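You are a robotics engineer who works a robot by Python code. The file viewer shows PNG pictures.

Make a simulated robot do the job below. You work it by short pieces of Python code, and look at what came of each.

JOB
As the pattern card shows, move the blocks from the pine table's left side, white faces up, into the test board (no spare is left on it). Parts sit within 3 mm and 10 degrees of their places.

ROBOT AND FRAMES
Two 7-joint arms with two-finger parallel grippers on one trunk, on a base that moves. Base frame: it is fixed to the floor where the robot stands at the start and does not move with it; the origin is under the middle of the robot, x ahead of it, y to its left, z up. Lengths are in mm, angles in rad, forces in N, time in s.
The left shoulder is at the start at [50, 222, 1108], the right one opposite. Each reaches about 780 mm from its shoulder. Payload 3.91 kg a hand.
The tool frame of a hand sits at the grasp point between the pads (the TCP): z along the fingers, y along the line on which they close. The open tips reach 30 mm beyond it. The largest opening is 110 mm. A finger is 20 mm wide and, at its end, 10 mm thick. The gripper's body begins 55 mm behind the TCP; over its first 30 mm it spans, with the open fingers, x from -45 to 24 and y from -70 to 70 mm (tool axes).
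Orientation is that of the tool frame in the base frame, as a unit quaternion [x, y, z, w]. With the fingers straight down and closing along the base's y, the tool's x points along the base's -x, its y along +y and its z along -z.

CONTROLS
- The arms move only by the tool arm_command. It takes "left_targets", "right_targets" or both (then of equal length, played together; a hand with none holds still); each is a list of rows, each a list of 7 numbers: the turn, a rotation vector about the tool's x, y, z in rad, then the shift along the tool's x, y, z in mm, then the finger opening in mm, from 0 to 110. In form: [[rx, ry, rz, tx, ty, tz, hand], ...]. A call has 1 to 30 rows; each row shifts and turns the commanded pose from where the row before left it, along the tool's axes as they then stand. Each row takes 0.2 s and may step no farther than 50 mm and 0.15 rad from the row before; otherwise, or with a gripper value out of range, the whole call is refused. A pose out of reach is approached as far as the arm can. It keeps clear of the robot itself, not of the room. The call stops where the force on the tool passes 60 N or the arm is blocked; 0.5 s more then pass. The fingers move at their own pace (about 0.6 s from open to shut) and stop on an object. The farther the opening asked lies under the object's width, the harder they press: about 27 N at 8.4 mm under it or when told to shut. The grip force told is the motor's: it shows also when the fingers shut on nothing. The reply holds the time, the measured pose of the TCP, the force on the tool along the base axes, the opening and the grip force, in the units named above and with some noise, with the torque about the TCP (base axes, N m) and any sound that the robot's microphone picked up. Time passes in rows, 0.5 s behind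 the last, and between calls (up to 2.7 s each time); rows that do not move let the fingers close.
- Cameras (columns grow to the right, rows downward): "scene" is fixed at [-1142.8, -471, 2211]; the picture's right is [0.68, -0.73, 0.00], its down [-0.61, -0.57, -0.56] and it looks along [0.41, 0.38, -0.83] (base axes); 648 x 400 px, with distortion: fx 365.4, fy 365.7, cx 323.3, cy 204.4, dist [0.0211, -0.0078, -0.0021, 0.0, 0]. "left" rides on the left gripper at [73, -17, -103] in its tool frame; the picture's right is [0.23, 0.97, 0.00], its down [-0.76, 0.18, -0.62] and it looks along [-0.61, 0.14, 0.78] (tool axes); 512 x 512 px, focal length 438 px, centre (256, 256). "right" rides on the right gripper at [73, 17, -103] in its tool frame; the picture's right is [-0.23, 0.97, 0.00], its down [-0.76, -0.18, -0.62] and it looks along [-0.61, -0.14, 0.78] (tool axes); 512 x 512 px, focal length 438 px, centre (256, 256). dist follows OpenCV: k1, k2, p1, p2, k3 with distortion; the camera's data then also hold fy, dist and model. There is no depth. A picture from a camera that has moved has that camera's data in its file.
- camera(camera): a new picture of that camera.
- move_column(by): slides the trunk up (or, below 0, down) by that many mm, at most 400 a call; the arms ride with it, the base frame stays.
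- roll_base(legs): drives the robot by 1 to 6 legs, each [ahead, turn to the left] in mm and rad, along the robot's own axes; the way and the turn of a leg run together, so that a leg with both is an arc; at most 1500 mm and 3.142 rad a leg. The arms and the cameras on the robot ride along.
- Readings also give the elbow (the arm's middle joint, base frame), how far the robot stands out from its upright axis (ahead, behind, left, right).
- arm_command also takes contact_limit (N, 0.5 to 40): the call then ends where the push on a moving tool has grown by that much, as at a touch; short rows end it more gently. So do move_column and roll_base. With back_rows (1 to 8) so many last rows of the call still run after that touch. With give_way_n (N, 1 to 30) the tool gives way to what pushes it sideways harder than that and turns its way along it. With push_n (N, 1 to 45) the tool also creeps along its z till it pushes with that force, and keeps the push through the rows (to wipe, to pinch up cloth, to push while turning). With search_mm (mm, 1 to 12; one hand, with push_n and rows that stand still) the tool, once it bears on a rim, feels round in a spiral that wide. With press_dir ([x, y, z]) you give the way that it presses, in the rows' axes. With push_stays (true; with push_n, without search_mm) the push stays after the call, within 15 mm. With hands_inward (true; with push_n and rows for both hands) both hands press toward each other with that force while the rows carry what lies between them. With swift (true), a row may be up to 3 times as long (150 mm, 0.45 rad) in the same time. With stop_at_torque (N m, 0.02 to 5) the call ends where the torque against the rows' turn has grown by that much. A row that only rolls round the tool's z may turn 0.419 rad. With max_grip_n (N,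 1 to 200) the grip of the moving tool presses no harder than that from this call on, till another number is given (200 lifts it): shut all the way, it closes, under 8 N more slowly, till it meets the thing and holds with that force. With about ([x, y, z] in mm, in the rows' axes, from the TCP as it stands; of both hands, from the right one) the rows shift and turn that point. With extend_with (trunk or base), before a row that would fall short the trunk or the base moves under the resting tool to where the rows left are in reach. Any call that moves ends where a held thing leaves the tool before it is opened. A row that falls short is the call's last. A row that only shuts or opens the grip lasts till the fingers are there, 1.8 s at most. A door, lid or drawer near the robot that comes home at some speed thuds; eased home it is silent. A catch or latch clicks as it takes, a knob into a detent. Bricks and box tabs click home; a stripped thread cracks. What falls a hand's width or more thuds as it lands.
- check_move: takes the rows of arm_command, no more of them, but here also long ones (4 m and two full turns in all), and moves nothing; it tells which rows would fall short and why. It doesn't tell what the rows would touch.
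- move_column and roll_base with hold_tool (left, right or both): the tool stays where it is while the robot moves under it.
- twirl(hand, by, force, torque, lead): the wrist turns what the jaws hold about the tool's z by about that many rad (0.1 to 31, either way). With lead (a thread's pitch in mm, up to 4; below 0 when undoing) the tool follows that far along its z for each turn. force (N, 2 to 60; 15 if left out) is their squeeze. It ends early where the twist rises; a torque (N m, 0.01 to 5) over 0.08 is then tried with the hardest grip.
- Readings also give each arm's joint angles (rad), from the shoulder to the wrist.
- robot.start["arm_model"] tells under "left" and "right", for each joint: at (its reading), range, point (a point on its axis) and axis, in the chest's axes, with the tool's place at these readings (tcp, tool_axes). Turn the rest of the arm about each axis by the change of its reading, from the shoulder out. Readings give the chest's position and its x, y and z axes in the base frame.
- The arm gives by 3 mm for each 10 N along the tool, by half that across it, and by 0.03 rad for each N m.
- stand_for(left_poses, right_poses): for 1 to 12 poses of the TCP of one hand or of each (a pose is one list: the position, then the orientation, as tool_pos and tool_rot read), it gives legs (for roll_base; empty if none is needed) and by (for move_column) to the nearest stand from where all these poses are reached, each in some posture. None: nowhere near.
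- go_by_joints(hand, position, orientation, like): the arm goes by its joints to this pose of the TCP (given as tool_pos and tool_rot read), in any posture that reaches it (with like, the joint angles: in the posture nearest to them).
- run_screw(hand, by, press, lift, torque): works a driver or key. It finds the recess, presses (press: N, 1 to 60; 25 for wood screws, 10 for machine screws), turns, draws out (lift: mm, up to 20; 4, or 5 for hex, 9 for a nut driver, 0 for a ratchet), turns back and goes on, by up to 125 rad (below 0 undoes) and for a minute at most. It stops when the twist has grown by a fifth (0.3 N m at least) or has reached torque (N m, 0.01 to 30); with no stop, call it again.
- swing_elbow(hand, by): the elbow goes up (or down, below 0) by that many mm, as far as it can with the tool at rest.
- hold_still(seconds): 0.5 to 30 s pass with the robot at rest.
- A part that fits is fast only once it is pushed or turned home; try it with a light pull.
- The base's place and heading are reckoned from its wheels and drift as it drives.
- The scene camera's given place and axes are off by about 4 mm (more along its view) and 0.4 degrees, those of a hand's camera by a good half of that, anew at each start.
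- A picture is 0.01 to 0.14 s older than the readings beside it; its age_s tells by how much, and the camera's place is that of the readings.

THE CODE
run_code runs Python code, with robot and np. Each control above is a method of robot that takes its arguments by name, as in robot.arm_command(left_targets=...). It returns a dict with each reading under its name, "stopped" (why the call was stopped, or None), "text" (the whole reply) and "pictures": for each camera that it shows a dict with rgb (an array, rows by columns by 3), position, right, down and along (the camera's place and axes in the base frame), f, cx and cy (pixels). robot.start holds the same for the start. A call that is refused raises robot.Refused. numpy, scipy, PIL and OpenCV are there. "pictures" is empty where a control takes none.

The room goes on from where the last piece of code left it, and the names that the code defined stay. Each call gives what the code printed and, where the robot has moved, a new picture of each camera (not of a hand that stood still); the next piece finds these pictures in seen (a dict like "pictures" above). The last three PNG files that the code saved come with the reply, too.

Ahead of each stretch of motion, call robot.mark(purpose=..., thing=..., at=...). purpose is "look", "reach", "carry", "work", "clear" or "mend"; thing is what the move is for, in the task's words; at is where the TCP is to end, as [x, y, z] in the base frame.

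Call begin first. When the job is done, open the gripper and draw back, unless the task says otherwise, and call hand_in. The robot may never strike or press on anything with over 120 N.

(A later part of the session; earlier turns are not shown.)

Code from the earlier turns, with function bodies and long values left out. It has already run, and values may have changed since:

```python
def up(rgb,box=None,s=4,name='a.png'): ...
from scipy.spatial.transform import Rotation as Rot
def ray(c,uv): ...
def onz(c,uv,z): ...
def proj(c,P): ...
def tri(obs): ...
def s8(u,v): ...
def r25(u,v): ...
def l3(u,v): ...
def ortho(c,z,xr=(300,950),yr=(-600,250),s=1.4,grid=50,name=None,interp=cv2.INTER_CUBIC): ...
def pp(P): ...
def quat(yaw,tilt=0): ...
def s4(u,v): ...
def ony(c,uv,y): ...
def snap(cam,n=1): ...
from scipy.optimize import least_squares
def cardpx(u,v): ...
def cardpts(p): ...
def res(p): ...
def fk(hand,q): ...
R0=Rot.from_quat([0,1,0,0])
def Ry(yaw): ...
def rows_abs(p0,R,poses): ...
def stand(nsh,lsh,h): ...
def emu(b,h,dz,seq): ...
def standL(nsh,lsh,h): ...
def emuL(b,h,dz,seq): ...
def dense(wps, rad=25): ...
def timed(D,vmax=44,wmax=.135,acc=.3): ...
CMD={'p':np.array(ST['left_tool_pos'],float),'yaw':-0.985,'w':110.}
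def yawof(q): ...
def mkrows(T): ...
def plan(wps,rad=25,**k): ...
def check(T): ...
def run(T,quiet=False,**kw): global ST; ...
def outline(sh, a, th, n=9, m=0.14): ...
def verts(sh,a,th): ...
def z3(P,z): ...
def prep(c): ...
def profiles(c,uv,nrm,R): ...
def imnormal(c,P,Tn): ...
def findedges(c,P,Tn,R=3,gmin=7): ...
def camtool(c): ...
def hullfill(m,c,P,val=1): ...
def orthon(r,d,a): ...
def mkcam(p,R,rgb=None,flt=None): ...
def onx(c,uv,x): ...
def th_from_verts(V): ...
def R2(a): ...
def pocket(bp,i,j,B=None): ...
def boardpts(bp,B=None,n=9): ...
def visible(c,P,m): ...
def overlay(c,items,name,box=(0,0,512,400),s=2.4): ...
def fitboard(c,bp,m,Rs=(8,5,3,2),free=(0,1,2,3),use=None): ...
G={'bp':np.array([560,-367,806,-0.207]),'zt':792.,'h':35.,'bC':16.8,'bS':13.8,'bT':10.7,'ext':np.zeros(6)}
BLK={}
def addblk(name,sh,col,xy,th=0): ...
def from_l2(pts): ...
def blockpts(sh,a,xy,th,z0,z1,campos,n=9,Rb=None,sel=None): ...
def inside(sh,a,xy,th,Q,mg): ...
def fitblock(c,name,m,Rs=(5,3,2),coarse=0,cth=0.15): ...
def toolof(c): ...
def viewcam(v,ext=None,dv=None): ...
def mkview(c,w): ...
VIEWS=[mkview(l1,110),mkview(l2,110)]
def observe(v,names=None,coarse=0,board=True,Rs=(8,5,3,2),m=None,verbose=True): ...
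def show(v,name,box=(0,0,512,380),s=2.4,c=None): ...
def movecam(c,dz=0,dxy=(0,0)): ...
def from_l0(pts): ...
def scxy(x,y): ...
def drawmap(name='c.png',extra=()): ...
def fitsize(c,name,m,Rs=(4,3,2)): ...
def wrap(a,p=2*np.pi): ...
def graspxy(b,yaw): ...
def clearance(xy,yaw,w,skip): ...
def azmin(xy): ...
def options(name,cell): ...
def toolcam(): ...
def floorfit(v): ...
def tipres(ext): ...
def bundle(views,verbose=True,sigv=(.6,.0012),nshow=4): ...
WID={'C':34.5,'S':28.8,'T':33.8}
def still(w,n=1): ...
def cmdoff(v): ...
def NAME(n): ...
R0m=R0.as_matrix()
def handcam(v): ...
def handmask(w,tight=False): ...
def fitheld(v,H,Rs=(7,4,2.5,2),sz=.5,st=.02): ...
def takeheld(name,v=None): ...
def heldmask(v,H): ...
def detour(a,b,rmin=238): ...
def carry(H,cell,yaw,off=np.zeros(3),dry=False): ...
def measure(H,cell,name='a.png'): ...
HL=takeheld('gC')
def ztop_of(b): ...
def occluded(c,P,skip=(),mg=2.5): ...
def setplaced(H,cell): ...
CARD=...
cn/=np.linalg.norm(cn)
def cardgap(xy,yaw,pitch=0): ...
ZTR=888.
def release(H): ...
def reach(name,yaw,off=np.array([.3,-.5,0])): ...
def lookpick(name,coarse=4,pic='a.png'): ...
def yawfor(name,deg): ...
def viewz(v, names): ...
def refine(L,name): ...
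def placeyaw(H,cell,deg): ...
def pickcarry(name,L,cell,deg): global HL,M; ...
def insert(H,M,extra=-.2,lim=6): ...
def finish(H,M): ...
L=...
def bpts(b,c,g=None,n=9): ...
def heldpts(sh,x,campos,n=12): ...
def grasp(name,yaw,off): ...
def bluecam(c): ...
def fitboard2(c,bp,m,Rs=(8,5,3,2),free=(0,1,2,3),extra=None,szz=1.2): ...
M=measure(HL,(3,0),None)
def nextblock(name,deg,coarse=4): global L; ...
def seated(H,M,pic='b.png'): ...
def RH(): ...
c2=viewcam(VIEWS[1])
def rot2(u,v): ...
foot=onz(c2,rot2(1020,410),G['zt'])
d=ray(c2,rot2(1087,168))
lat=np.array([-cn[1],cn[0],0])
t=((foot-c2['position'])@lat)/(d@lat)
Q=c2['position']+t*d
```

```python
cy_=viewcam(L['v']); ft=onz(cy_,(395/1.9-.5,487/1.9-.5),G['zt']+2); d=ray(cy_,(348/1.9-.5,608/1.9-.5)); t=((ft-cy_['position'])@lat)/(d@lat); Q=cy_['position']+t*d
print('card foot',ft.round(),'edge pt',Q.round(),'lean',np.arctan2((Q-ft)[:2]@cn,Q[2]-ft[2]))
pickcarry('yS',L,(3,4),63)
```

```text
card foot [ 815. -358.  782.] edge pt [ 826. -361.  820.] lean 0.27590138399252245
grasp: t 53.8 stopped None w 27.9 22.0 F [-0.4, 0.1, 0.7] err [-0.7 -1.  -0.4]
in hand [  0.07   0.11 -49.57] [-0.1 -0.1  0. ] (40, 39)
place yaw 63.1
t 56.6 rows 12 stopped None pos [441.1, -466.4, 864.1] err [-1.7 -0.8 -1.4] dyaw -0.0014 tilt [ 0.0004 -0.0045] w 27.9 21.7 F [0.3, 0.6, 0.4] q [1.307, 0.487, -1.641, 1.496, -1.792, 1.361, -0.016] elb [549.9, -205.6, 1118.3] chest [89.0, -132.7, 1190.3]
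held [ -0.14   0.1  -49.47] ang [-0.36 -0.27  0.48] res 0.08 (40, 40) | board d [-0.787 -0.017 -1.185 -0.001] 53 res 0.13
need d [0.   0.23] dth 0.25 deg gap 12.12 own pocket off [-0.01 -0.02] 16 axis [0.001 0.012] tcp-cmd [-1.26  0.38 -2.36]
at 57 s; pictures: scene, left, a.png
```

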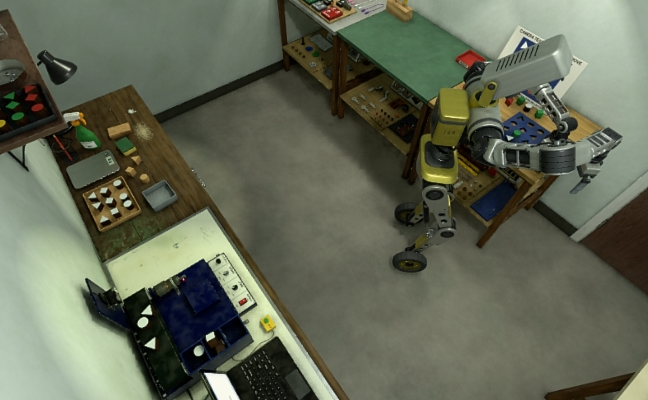

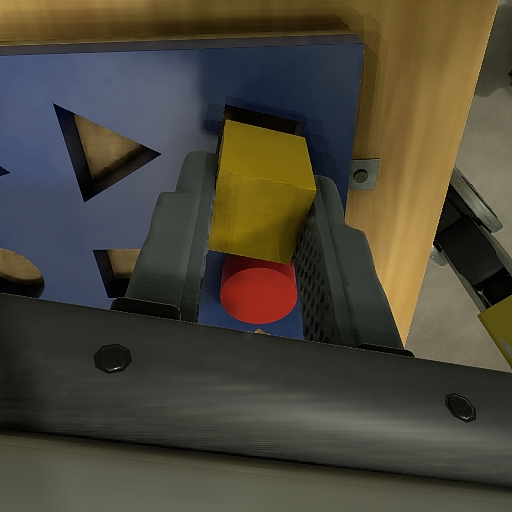

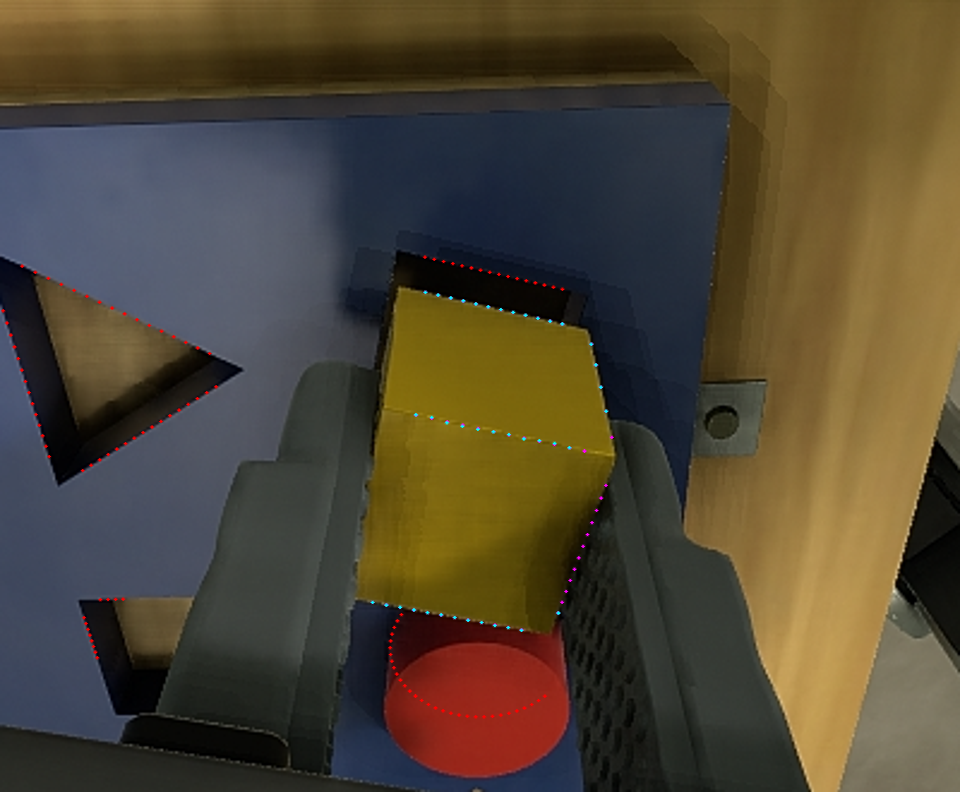

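```python
def cardgap(xy,yaw,pitch=0):
    R=Rot.from_euler('z',yaw)*Rot.from_euler('y',-pitch)*R0
    B=R.apply([(x,y,-85) for x in(-45,24) for y in np.linspace(-70,70,9)])+[*xy,G['zt']+19]
    lt=(B[:,:2]-CARD[1])@np.array([-cn[1],cn[0]]); g=(CARD[0]-B[:,:2])@cn-2+(B[:,2]-G['zt'])*np.tan(.28)
    return np.where(lt>-15,g,99).min()
if finish(HL,M): nextblock('yT',29)
```

```text
insert: t 58.3 stopped None z 837.5 rim 853.4 floor 839.1 F [-0.4, -0.1, -0.6] w 27.9
seated: depth 13.6 off [ 0.67 -0.49] slip px 0.26 n 38
released: w 37.3 None [-0.1, -0.3, 0.2]
t 62.9 rows 17 stopped None pos [751.9, -16.5, 859.9] err [-1.9  1.3 -1.1] dyaw 0.0022 tilt [0.0019 0.0005] w 47.4 0.1 F [0.8, -0.9, 0.7] q [1.185, 1.681, -1.723, 1.405, -1.429, 1.051, -1.962] elb [541.8, 122.1, 1190.5] chest [88.9, -134.5, 1188.7]
yT d[-0.4 -1.1  0. ] 43/44; wS1 d[-0.7 -1.5 -0.7] 13/13; yC1 d[-0.6 -0.9  0. ] 38/38; wT2 d[-0.5 -1.3 -0.3] 30/30; wT4 d[-0.1 -1.  -0.2] 12/12; rS d[ 0.3 -0.9  0.5] 13/14
dyaw -0.1 off [-1.   0.4 -0.3] clear (23.656816641324106, 'yC1') card 82
view dz -0.02 off [-1.   0.4 -0.3]
ok True
at 63 s; pictures: scene, left, b.png, a.png
```

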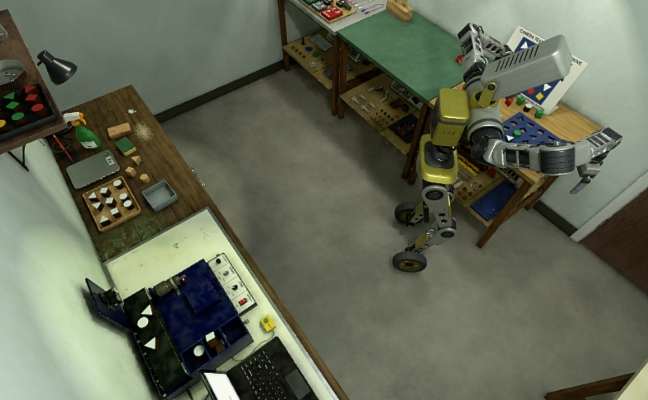

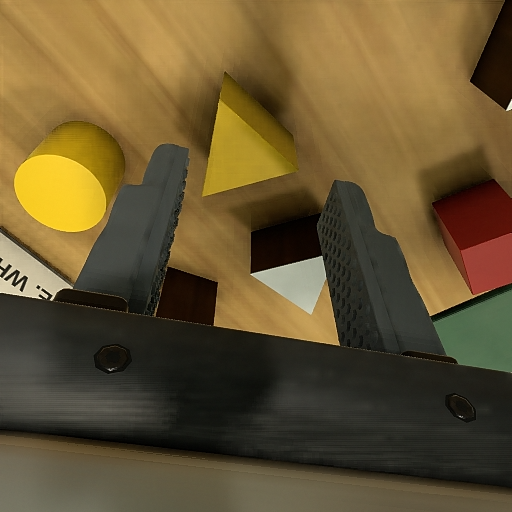

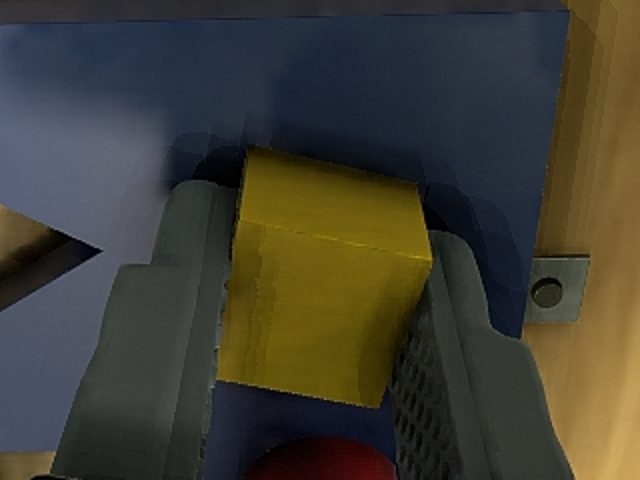

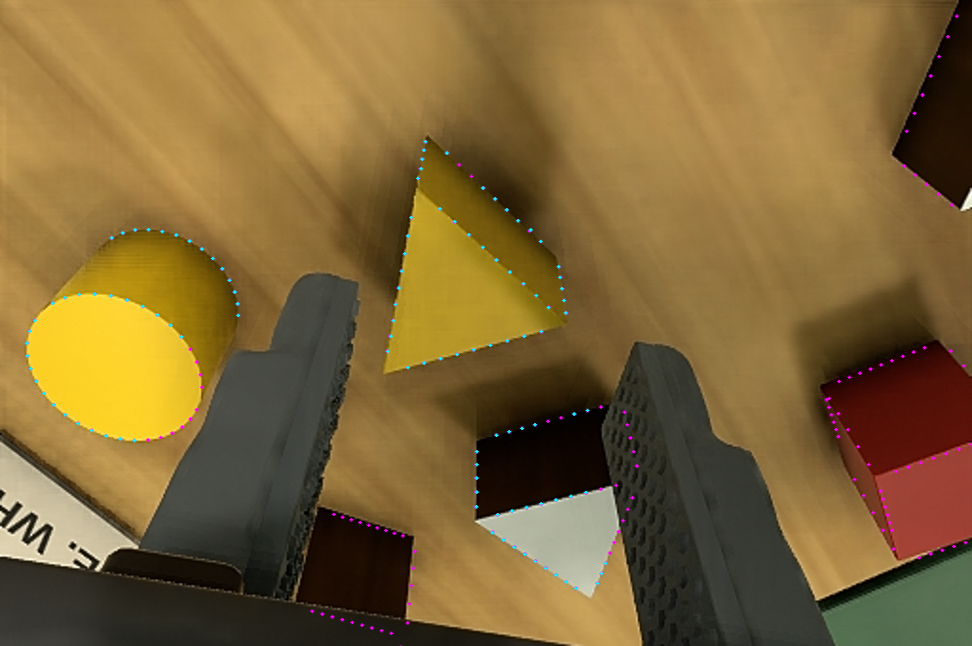

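```python
pickcarry('yT',L,(2,2),18)
```

```text
grasp: t 64.8 stopped None w 33.0 21.1 F [-0.1, -0.7, 0.2] err [-2.2  1.  -1.2]
in hand [  0.49  -5.31 -48.31] [-0.5 -0.2  0. ] (39, 37)
place yaw 18.3
t 68.2 rows 14 stopped None pos [527.7, -352.1, 862.9] err [ 0.5  0.3 -1.3] dyaw -0.0003 tilt [-0.001  -0.0062] w 33.0 21.4 F [0.0, -0.1, -0.3] q [1.295, 0.93, -1.672, 1.787, -1.812, 1.29, -0.935] elb [591.9, -83.0, 1134.2] chest [89.9, -134.6, 1190.9]
held [  0.28  -5.27 -48.27] ang [-0.47 -0.33  0.24] res 0.08 (39, 39) | board d [-1.333  0.087  0.009 -0.001] 138 res 0.12
need d [-0.16 -0.26] dth -0.12 deg gap 12.65 own pocket off [-0.06  0.01] 16 axis [0.001 0.014] tcp-cmd [-1.52  0.93 -0.61]
at 68 s; pictures: scene, left, a.png
```

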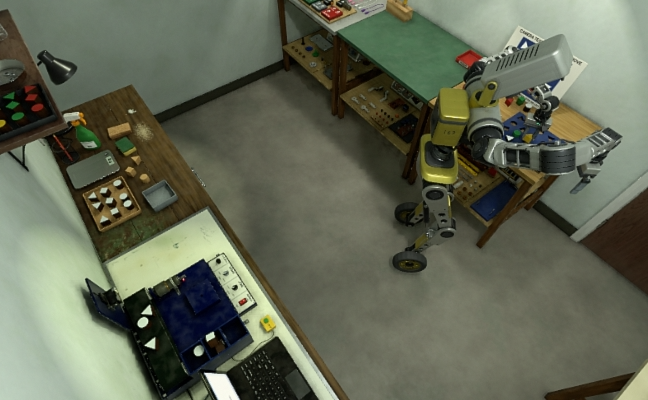

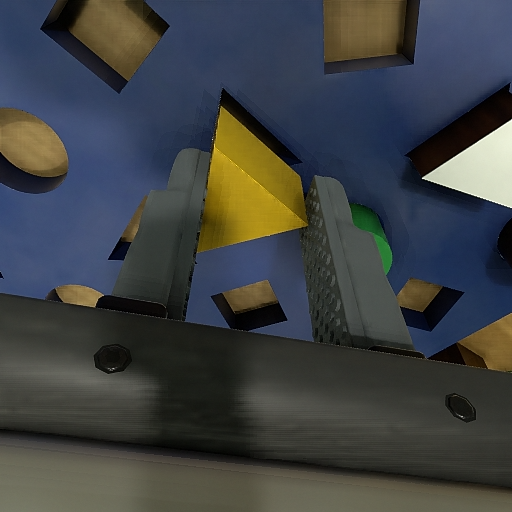

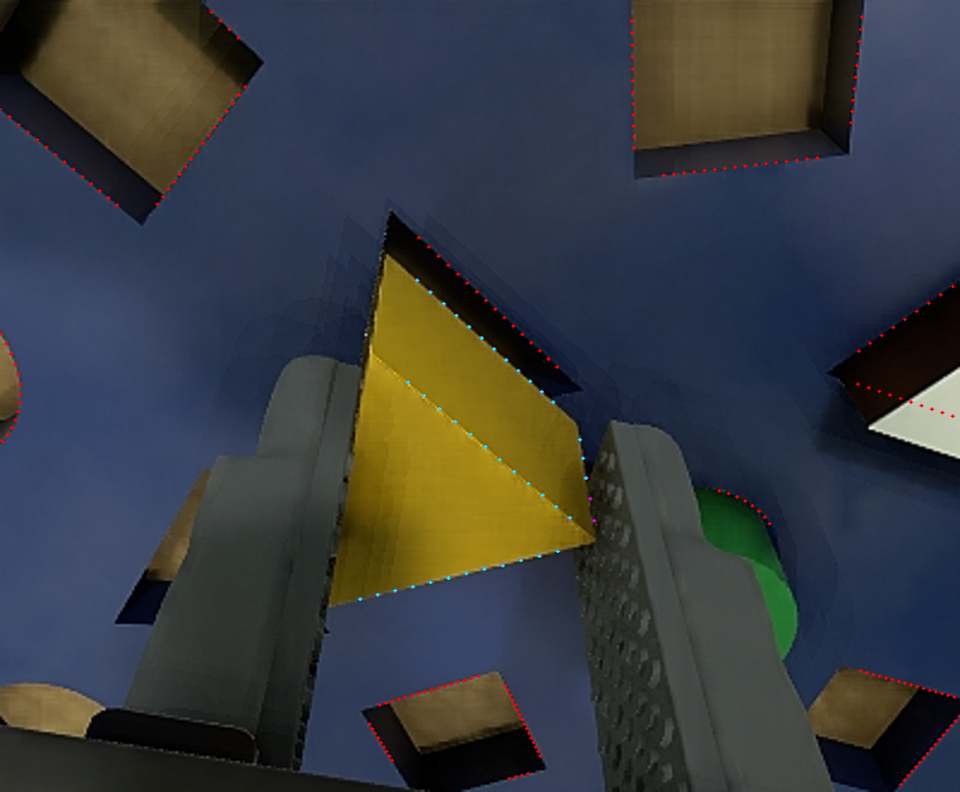

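```python
def nextblock(name,deg,coarse=4):
    global L
    y=yawfor(name,deg); xy=graspxy(BLK[name],y); cl=clearance(xy,y,WID[name[1]]+14,(name,)); cg=cardgap(xy,y)
    if cl[0]<4 or cg<8: print('tight',cl,cg); return
    q,t=detour(CMD['p'][:2],xy); mid=[] if q is None else [[*q,ZTR,CMD['yaw']+t*(y-CMD['yaw']),45]]
    t=check(np.array([[*CMD['p'][:2],ZTR,CMD['yaw'],45]]+mid+[[*xy,ZTR,y,45],[*xy,826,y-.02,45],[*xy,897,y,45]]))
    if 'every row' not in t: print('NOT MOVED',t); return
    if reach(name,y,np.array([-1.,.4,0])) is None: return
    L=lookpick(name,coarse=coarse); refine(L,name); print('ok',L['ok'])
if finish(HL,M): nextblock('gS1',-22)
```

```text
insert: t 70.1 stopped None z 835.6 rim 851.6 floor 837.3 F [-0.1, 0.3, 0.1] w 33.0
seated: depth 14.3 off [ 0.58 -0.42] slip px 0.16 n 83
released: w 42.1 None [-0.6, 1.0, -0.1]
t 73.5 rows 12 stopped None pos [809.3, -198.0, 860.0] err [-2.2  1.2 -1. ] dyaw 0.0029 tilt [ 0.0016 -0.0023] w 42.1 0.0 F [-0.4, -0.3, 0.5] q [1.225, 1.108, -1.564, 0.873, -1.491, 1.237, -2.786] elb [592.0, -28.6, 1143.1] chest [88.4, -132.9, 1193.2]
gS1 d[-0.4 -1.   0.2] 40/41; rT1 d[-0.1 -1.1 -0. ] 18/21; yC2 d[-0.5 -1.4  0. ] 45/45; wC1 d[-0.2 -0.6  0. ] 43/43
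dyaw 0.0 off [-1.2  1.1 -0.8] clear (7.828362743029794, 'wC1') card 11
view dz 0.33 off [-1.2  1.1 -0.5]
ok True
at 73 s; pictures: scene, left, b.png, a.png
```

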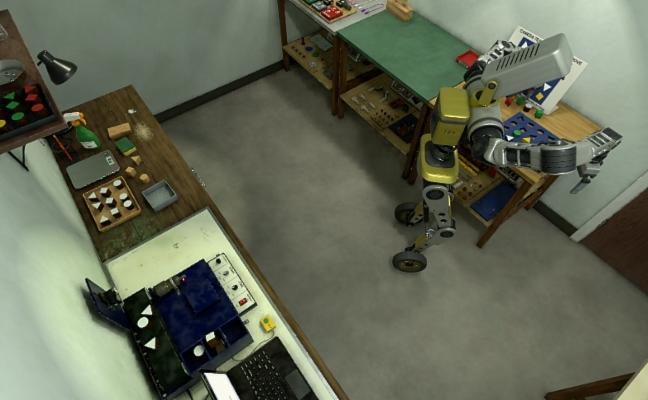

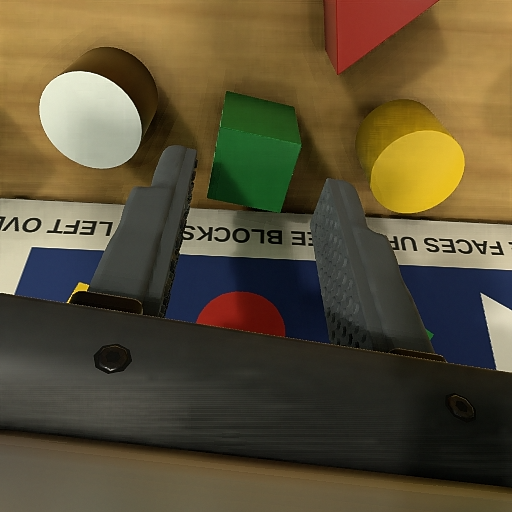

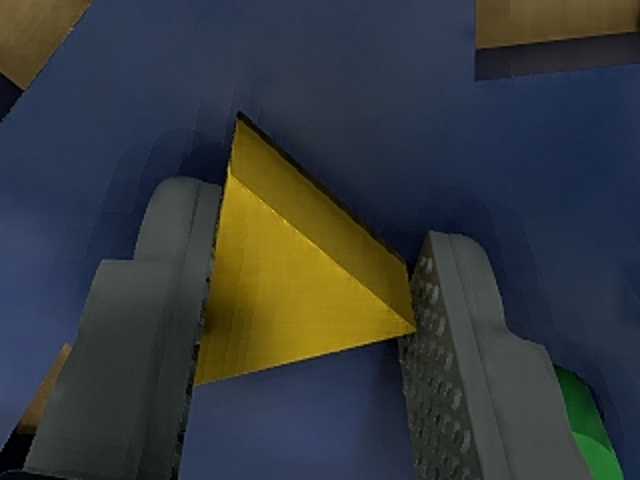

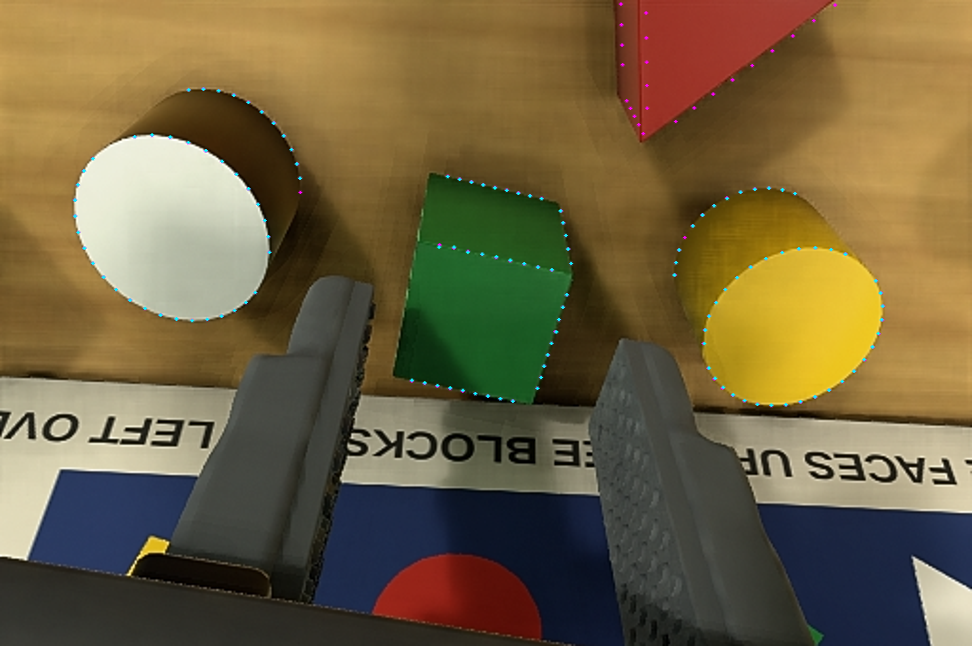

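```python
cg_=viewcam(L['v']); q19=lambda u,v:(u/1.9-.5,v/1.9-.5)
F=onz(cg_,np.array([q19(5,377),q19(960,419)]),G['zt']); print('foot',F.round(1),(F[:,:2]-CARD[0])@cn)
for a,b_ in((q19(61,469),rot2(886,351)),(q19(460,554),rot2(669,303)),(q19(915,556),rot2(423,295))):
    P,e=tri([(cg_,a),(c2,b_)]); print(P.round(1),e,'set back',((P[:2]-CARD[0])@cn).round(1),'height',(P[2]-G['zt']).round(1))
```

```text
foot [[ 825.  -322.9  779.6]
 [ 874.   -83.9  779.6]] [ 0.21001831 -0.88601662]
[ 835.  -299.7  810.1] [array([0.1, 0.8]), array([-0. , -0.4])] set back 5.2 height 30.4
[ 859.3 -211.5  826.1] [array([0.4, 0.1]), array([-0.2, -0. ])] set back 10.9 height 46.5
[ 881.3 -109.4  819.6] [array([ 0. , -0.1]), array([-0.,  0.])] set back 11.5 height 40.0
at 73 s; pictures: none, as the robot has not moved
```

```python
_graspxy=graspxy; GB=[0.]
def graspxy(b,yaw): return _graspxy(b,yaw)-GB[0]*np.array([np.cos(yaw),np.sin(yaw)])
GB[0]=3.5
pickcarry('gS1',L,(3,2),-52); GB[0]=0.
```

```text
grasp: t 75.6 stopped None w 28.1 21.4 F [0.0, 0.0, -0.3] err [-0.5  1.4 -0.5]
in hand [  2.51   0.15 -49.67] [-0.1 -0.1 -0. ] (40, 40)
place yaw -52.1
t 78.7 rows 13 stopped None pos [466.6, -343.0, 864.1] err [-0.4 -0.6 -1.5] dyaw 0.0001 tilt [ 0.0018 -0.0009] w 28.1 21.1 F [-0.6, -0.3, -0.2] q [1.304, 0.887, -1.716, 1.96, -1.871, 1.316, -1.941] elb [588.3, -94.0, 1135.4] chest [88.6, -133.5, 1189.0]
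held [  2.53   0.25 -49.87] ang [-0.25  0.07 -0.  ] res 0.09 (40, 40) | board d [-0.902  0.067 -0.365 -0.003] 104 res 0.09
need d [-0.11 -0.21] dth 0.04 deg gap 12.55 own pocket off [0.03 0.03] 17 axis [-0.004 -0.   ] tcp-cmd [-1.47  0.68 -0.82]
at 79 s; pictures: scene, left, a.png
```

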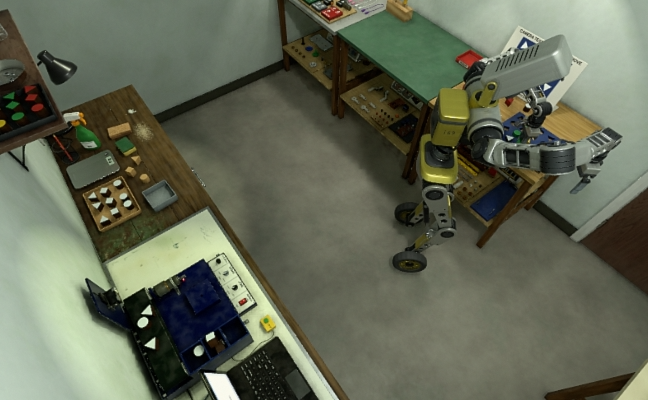

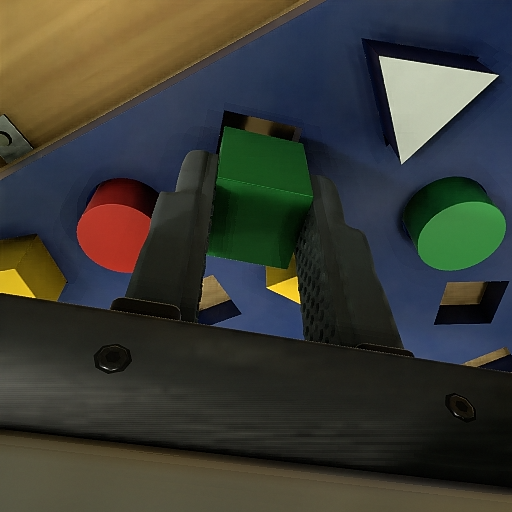

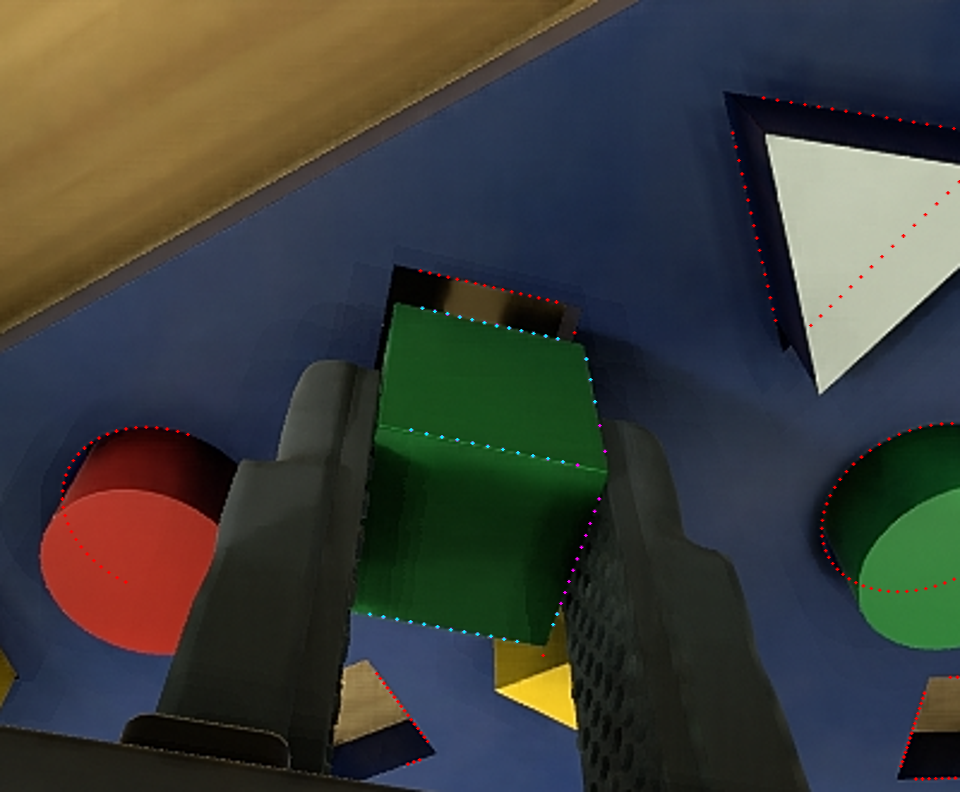

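```python
DRIFT=np.array([.35,-.2])
_finish=finish
def finish(H,M):
    if np.linalg.norm(M['d'])>3 or abs(M['dth'])>.06 or not 9<M['gap']<16: print('CHECK MEASURE'); return False
    M2=dict(M); M2['d']=M['d']-DRIFT
    return _finish(H,M2)
options('gT',(0,3))
if finish(HL,M): nextblock('gT',-42)
```

```text
gT [ 586. -109.] -> (0, 3) [ 637. -444.] min yaw -61 / -64
  pick  -42 clear 10.3 wS4 card 228 place [-27.]
  pick   18 clear -5.8 wS4 card 228 place [33.]
  pick   78 clear 13.5 wS3 card 241 place []
insert: t 80.5 stopped None z 837.6 rim 853.0 floor 838.7 F [0.0, 0.1, -0.7] w 28.1
seated: depth 13.6 off [-0.36  0.6 ] slip px 0.25 n 50
released: w 37.1 None [0.3, -0.8, 0.5]
t 84.1 rows 11 stopped None pos [589.7, -104.9, 859.6] err [-1.5  0.4 -1.4] dyaw 0.0001 tilt [0. 0.] w 47.4 0.1 F [-0.5, -0.6, -0.7] q [1.19, 1.737, -1.77, 2.103, -1.831, 1.049, -2.456] elb [530.8, 134.6, 1198.4] chest [88.4, -133.8, 1190.3]
gT d[ 1.4 -0.3  0.1] 32/32; wS2 d[0.2 2.3 0.4] 48/48; wC2 d[-0.6  0.8  0. ] 35/35
dyaw 0.0 off [-1.1  1.2 -0.8] clear (9.013043535586196, 'wS4') card 227
view dz -0.21 off [-1.1  1.2 -1. ]
ok True
at 84 s; pictures: scene, left, b.png, a.png
```

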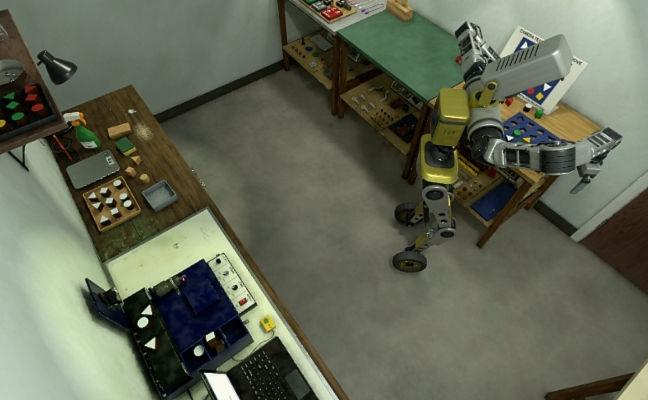

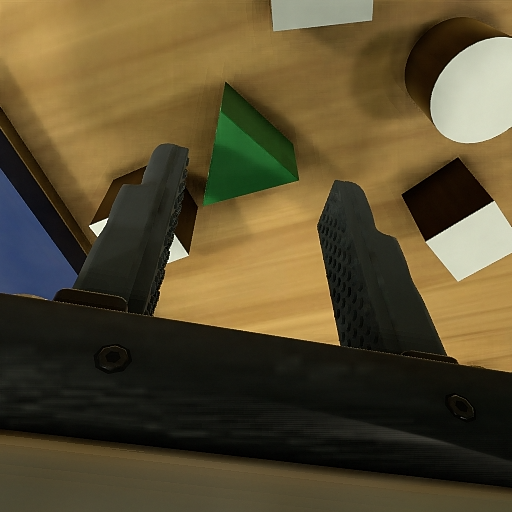

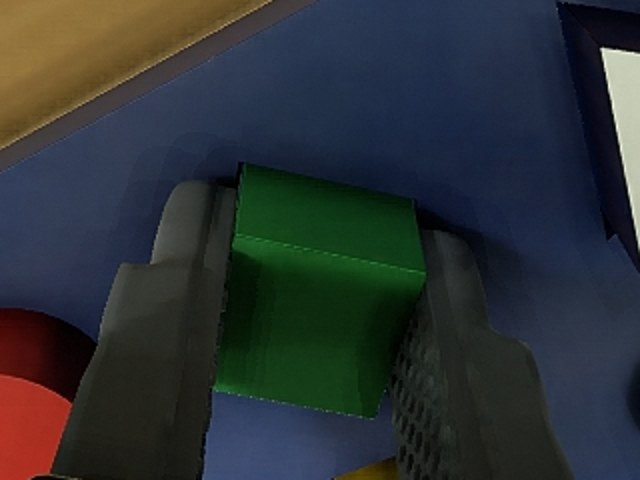

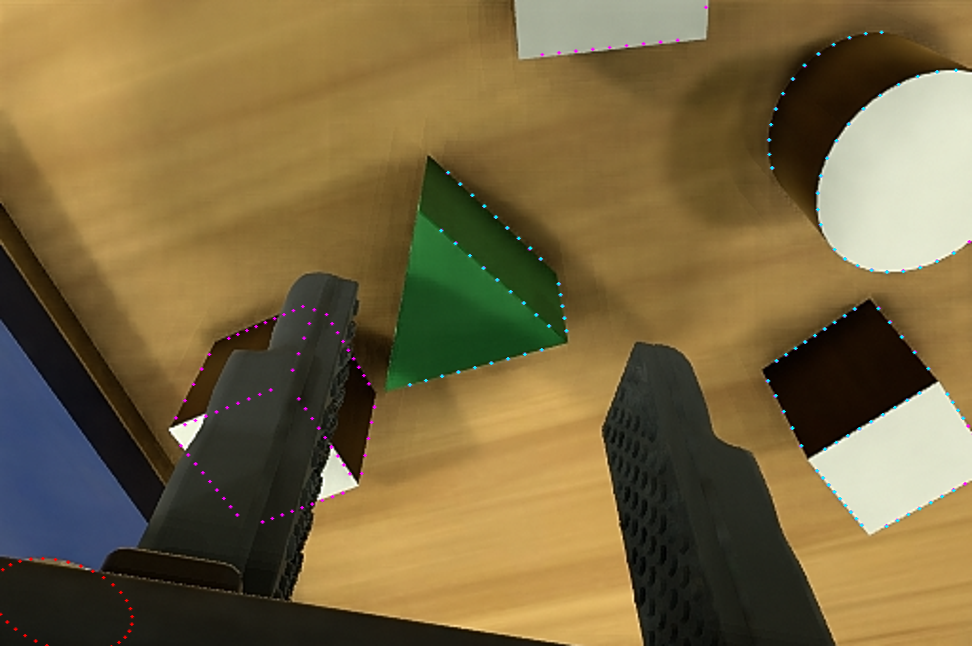

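```python
DRIFT=np.array([.25,-.05])
pickcarry('gT',L,(0,3),-27)
```

```text
grasp: t 85.9 stopped None w 33.1 21.3 F [-0.8, 0.2, -0.2] err [-1.   0.7 -1.5]
in hand [ -0.1   -5.63 -48.42] [-0.1  0.   0.1] (39, 39)
place yaw -27.1
t 88.9 rows 13 stopped None pos [639.0, -437.3, 862.6] err [-1.2  1.6 -1.7] dyaw -0.0020 tilt [0. 0.] w 33.1 21.4 F [-0.3, -0.1, -0.6] q [1.337, 0.63, -1.634, 1.018, -1.628, 1.302, -2.231] elb [567.2, -167.3, 1131.6] chest [88.4, -133.8, 1189.8]
held [ -0.09  -5.64 -48.43] ang [-0.17 -0.24  0.01] res 0.07 (39, 39) | board d [-0.171 -0.127 -1.181  0.001] 105 res 0.13
need d [-0.13 -1.36] dth 0.27 deg gap 12.19 own pocket off [0.18 0.15] 24 axis [0.003 0.004] tcp-cmd [-0.44  1.51 -2.19]
at 89 s; pictures: scene, left, a.png
```

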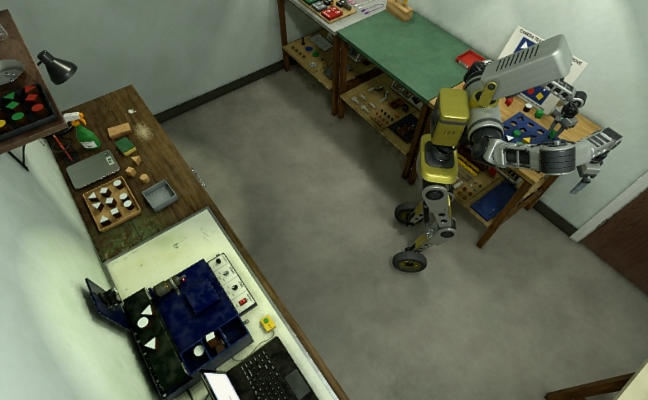

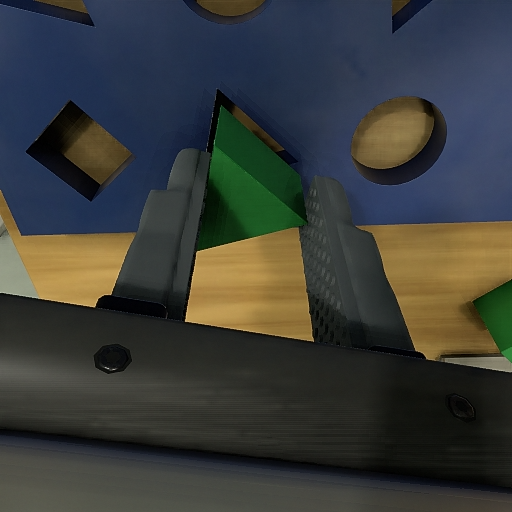

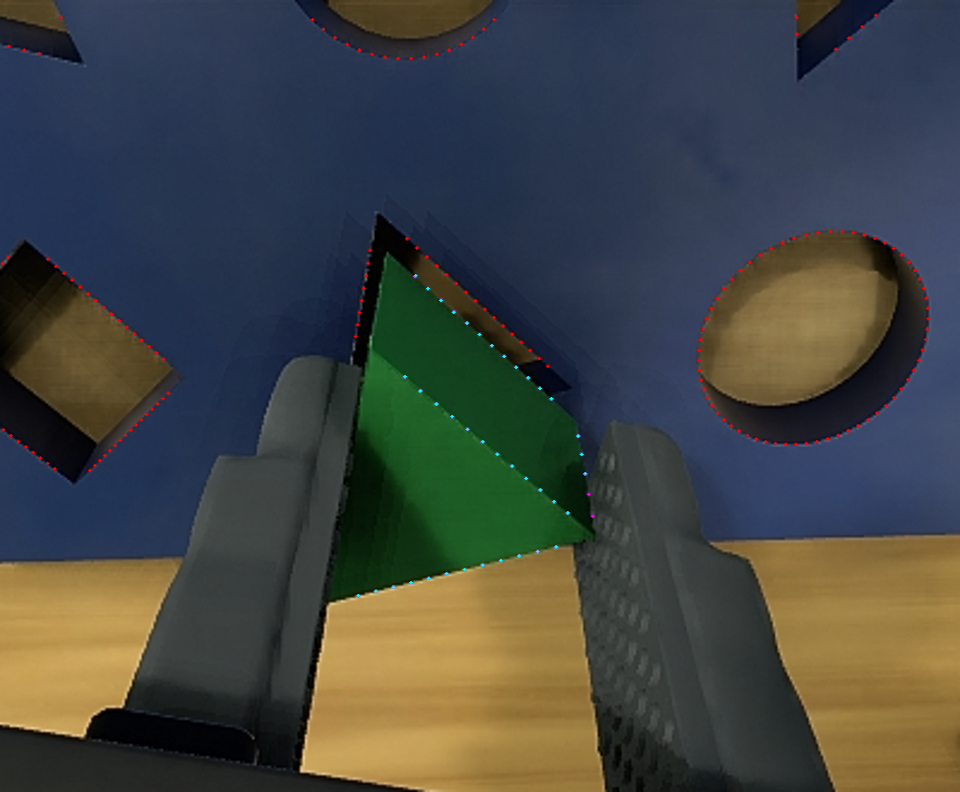

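```python
if finish(HL,M): nextblock('wS4',-5)
```

```text
insert: t 90.7 stopped None z 836.7 rim 852.2 floor 837.9 F [-0.4, -0.3, 0.7] w 33.1
seated: depth 13.4 off [-0.1  -0.21] slip px 0.49 n 96
released: w 42.0 None [0.9, 0.1, 0.4]
t 94.0 rows 11 stopped None pos [595.5, -159.4, 858.8] err [-0.5  1.4 -2.2] dyaw 0.0018 tilt [ 0.002  -0.0001] w 42.0 0.1 F [-0.2, -0.4, -0.1] q [1.244, 1.569, -1.747, 2.039, -1.815, 1.124, -1.712] elb [560.0, 99.4, 1177.7] chest [88.3, -132.5, 1187.9]
wS4 d[-1.  -1.2 -0.1] 41/41; wS2 d[-0.5 -2.3 -0.4] 37/37
dyaw -0.2 off [-0.9  0.2 -1.3] clear (99, None) card 234
view dz 0.81 off [-0.9  0.2 -0.5]
ok True
at 94 s; pictures: scene, left, b.png, a.png
```

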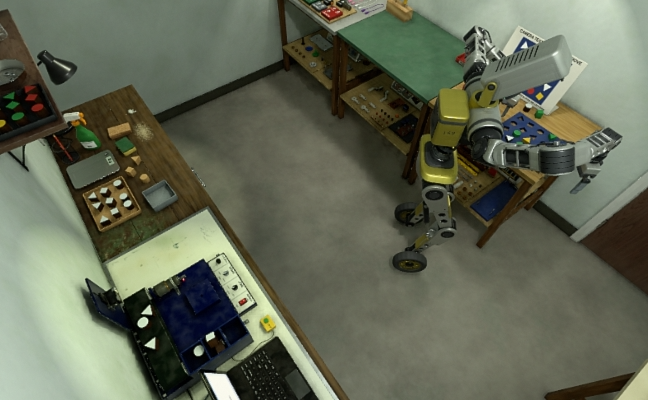

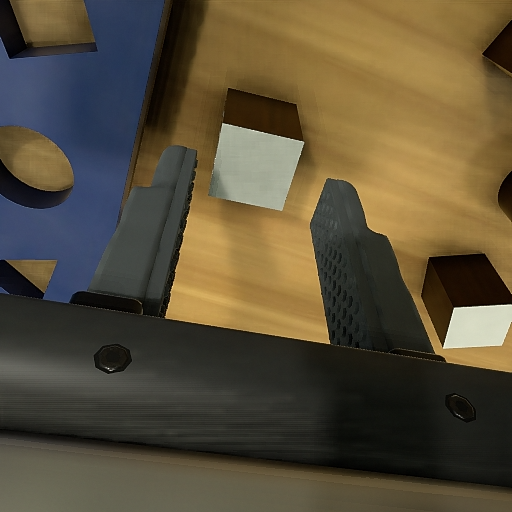

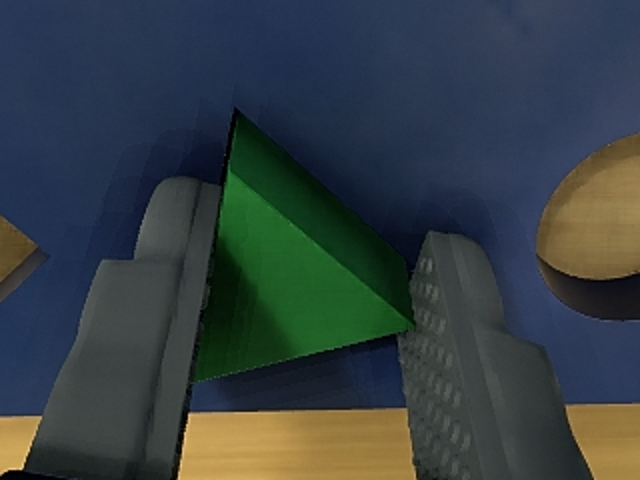

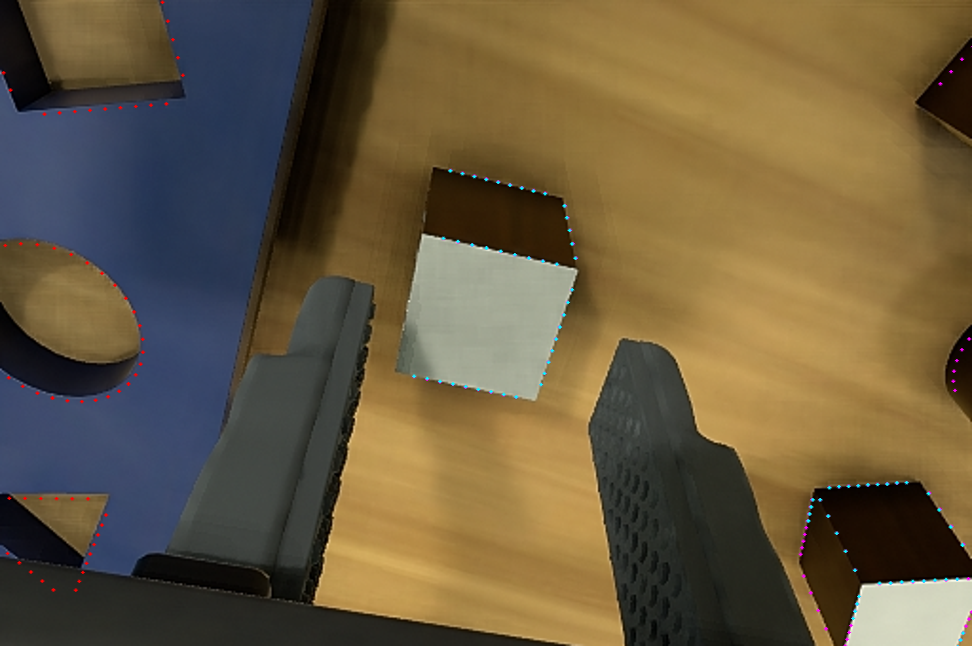

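```python
pickcarry('wS4',L,(2,0),13)
```

```text
grasp: t 95.9 stopped None w 28.1 21.6 F [-0.2, -0.4, -0.6] err [-0.3 -0.  -0.9]
in hand [  0.1   -0.08 -49.68] [ 0.   0.1 -0.1] (41, 40)
place yaw 12.7
t 97.7 rows 7 stopped None pos [553.4, -236.1, 864.2] err [-1.8 -0.1 -1.4] dyaw 0.0025 tilt [-0.0018 -0.0022] w 28.1 21.5 F [-0.1, 0.3, 1.0] q [1.274, 1.321, -1.731, 2.04, -1.854, 1.206, -1.155] elb [589.7, 33.0, 1160.6] chest [89.6, -133.8, 1192.2]
held [ -0.01  -0.1  -49.48] ang [ 0.11  0.11 -0.14] res 0.08 (41, 40) | board d [ 0.158 -0.766 -0.245 -0.   ] 62 res 0.06
need d [ 0.61 -0.51] dth -0.17 deg gap 13.05 own pocket off [-0.   -0.03] 25 axis [-0.002 -0.   ] tcp-cmd [-0.83  0.09 -0.59]
at 98 s; pictures: scene, left, a.png
```

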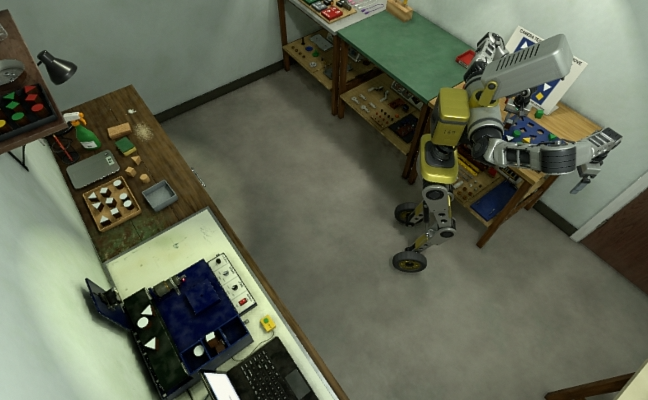

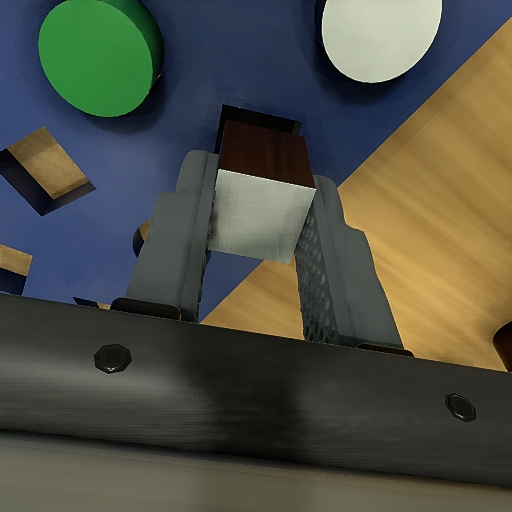

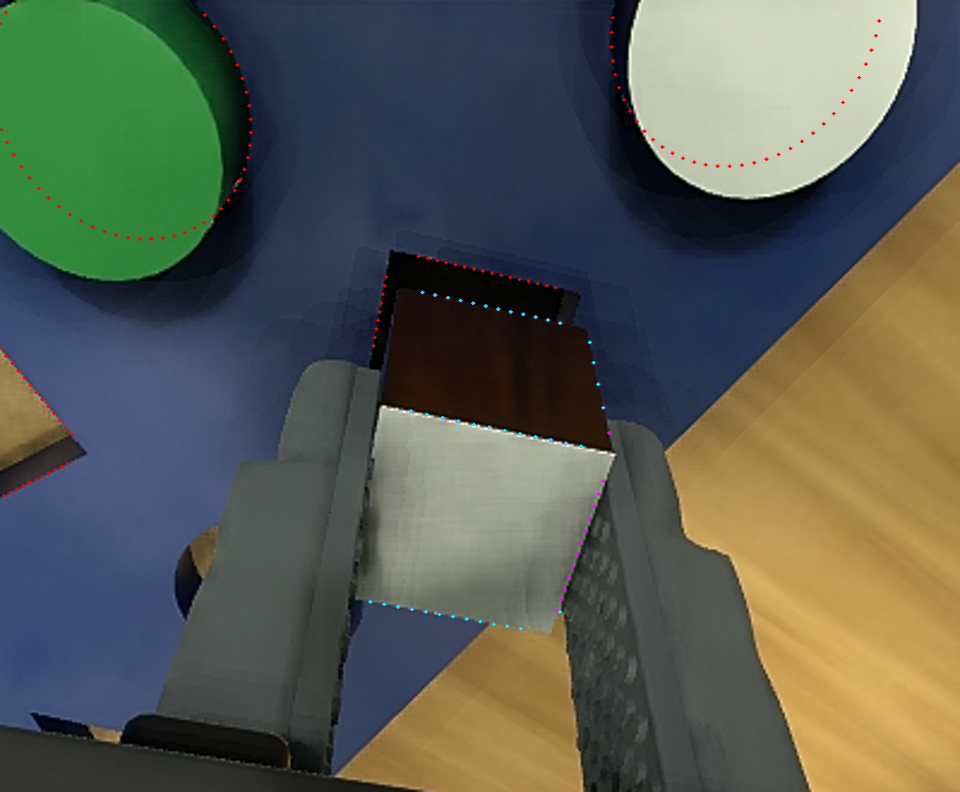

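```python
if finish(HL,M): nextblock('wS2',13)
```

```text
insert: t 99.4 stopped None z 837.6 rim 852.6 floor 838.3 F [0.6, -0.4, 0.4] w 28.1
seated: depth 13.3 off [ 0.29 -0.21] slip px 0.11 n 32
released: w 37.0 None [-0.1, -0.3, -0.3]
t 102.6 rows 10 stopped None pos [659.9, -43.3, 859.5] err [-1.8  0.1 -1.5] dyaw -0.0001 tilt [-0.0015 -0.0042] w 42.6 0.1 F [0.0, 0.8, 0.4] q [1.204, 1.822, -1.78, 1.841, -1.634, 1.0, -1.895] elb [514.9, 153.7, 1206.9] chest [88.3, -133.9, 1189.2]
wS2 d[-0.2  0.6  0.2] 37/37; wT4 d[-1.1 -0.5 -0.2] 34/34; wC2 d[-0.1 -0.8  0. ] 22/22
dyaw 0.2 off [-1.3  0.4 -1.4] clear (21.37875500793128, 'wT4') card 176
view dz -0.60 off [-1.3  0.4 -2. ]
ok True
at 103 s; pictures: scene, left, b.png, a.png
```

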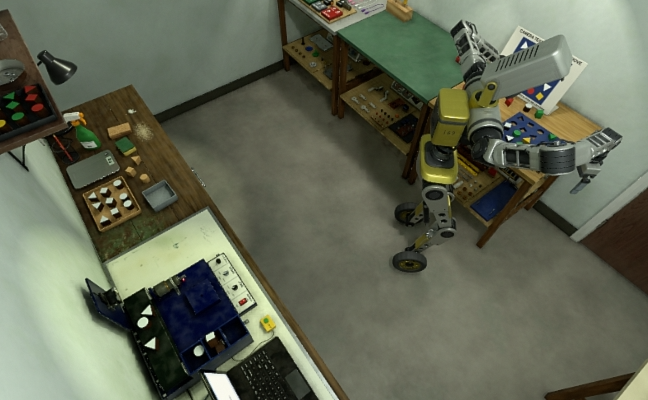

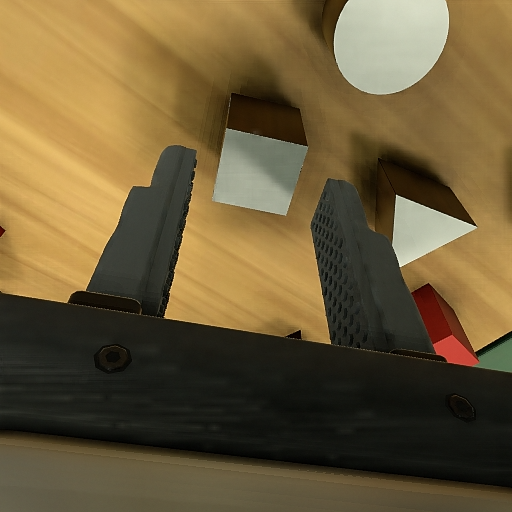

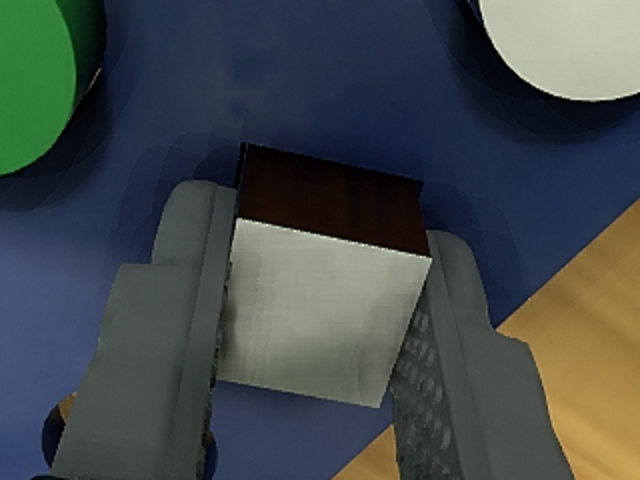

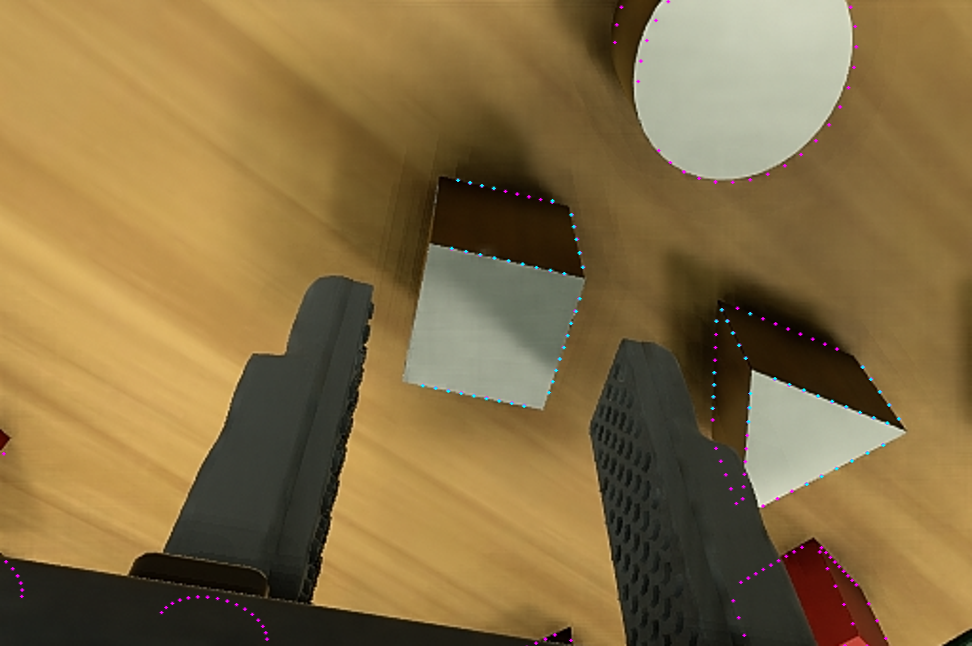

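```python
pickcarry('wS2',L,(2,3),-12)
```

```text
grasp: t 104.3 stopped None w 28.2 21.5 F [0.5, -0.2, 0.4] err [-1.7  1.2 -1.1]
in hand [  0.49  -0.15 -50.8 ] [-0.3 -0.  -0.1] (39, 37)
place yaw -11.8
t 107.4 rows 14 stopped None pos [515.1, -416.1, 866.7] err [-0.8  1.6 -0. ] dyaw -0.0010 tilt [ 0.002  -0.0002] w 28.1 21.5 F [0.7, 0.3, -0.1] q [1.33, 0.71, -1.674, 1.566, -1.759, 1.312, -1.473] elb [575.5, -146.5, 1133.6] chest [86.8, -133.5, 1191.2]
held [  0.59  -0.13 -50.93] ang [-0.49 -0.12 -0.22] res 0.08 (42, 42) | board d [ 0.072 -0.28  -0.353 -0.   ] 129 res 0.09
need d [ 0.19 -0.92] dth 0.17 deg gap 13.21 own pocket off [ 0.01 -0.  ] 26 axis [-0.006  0.001] tcp-cmd [-0.87  0.77 -0.22]
at 107 s; pictures: scene, left, a.png
```

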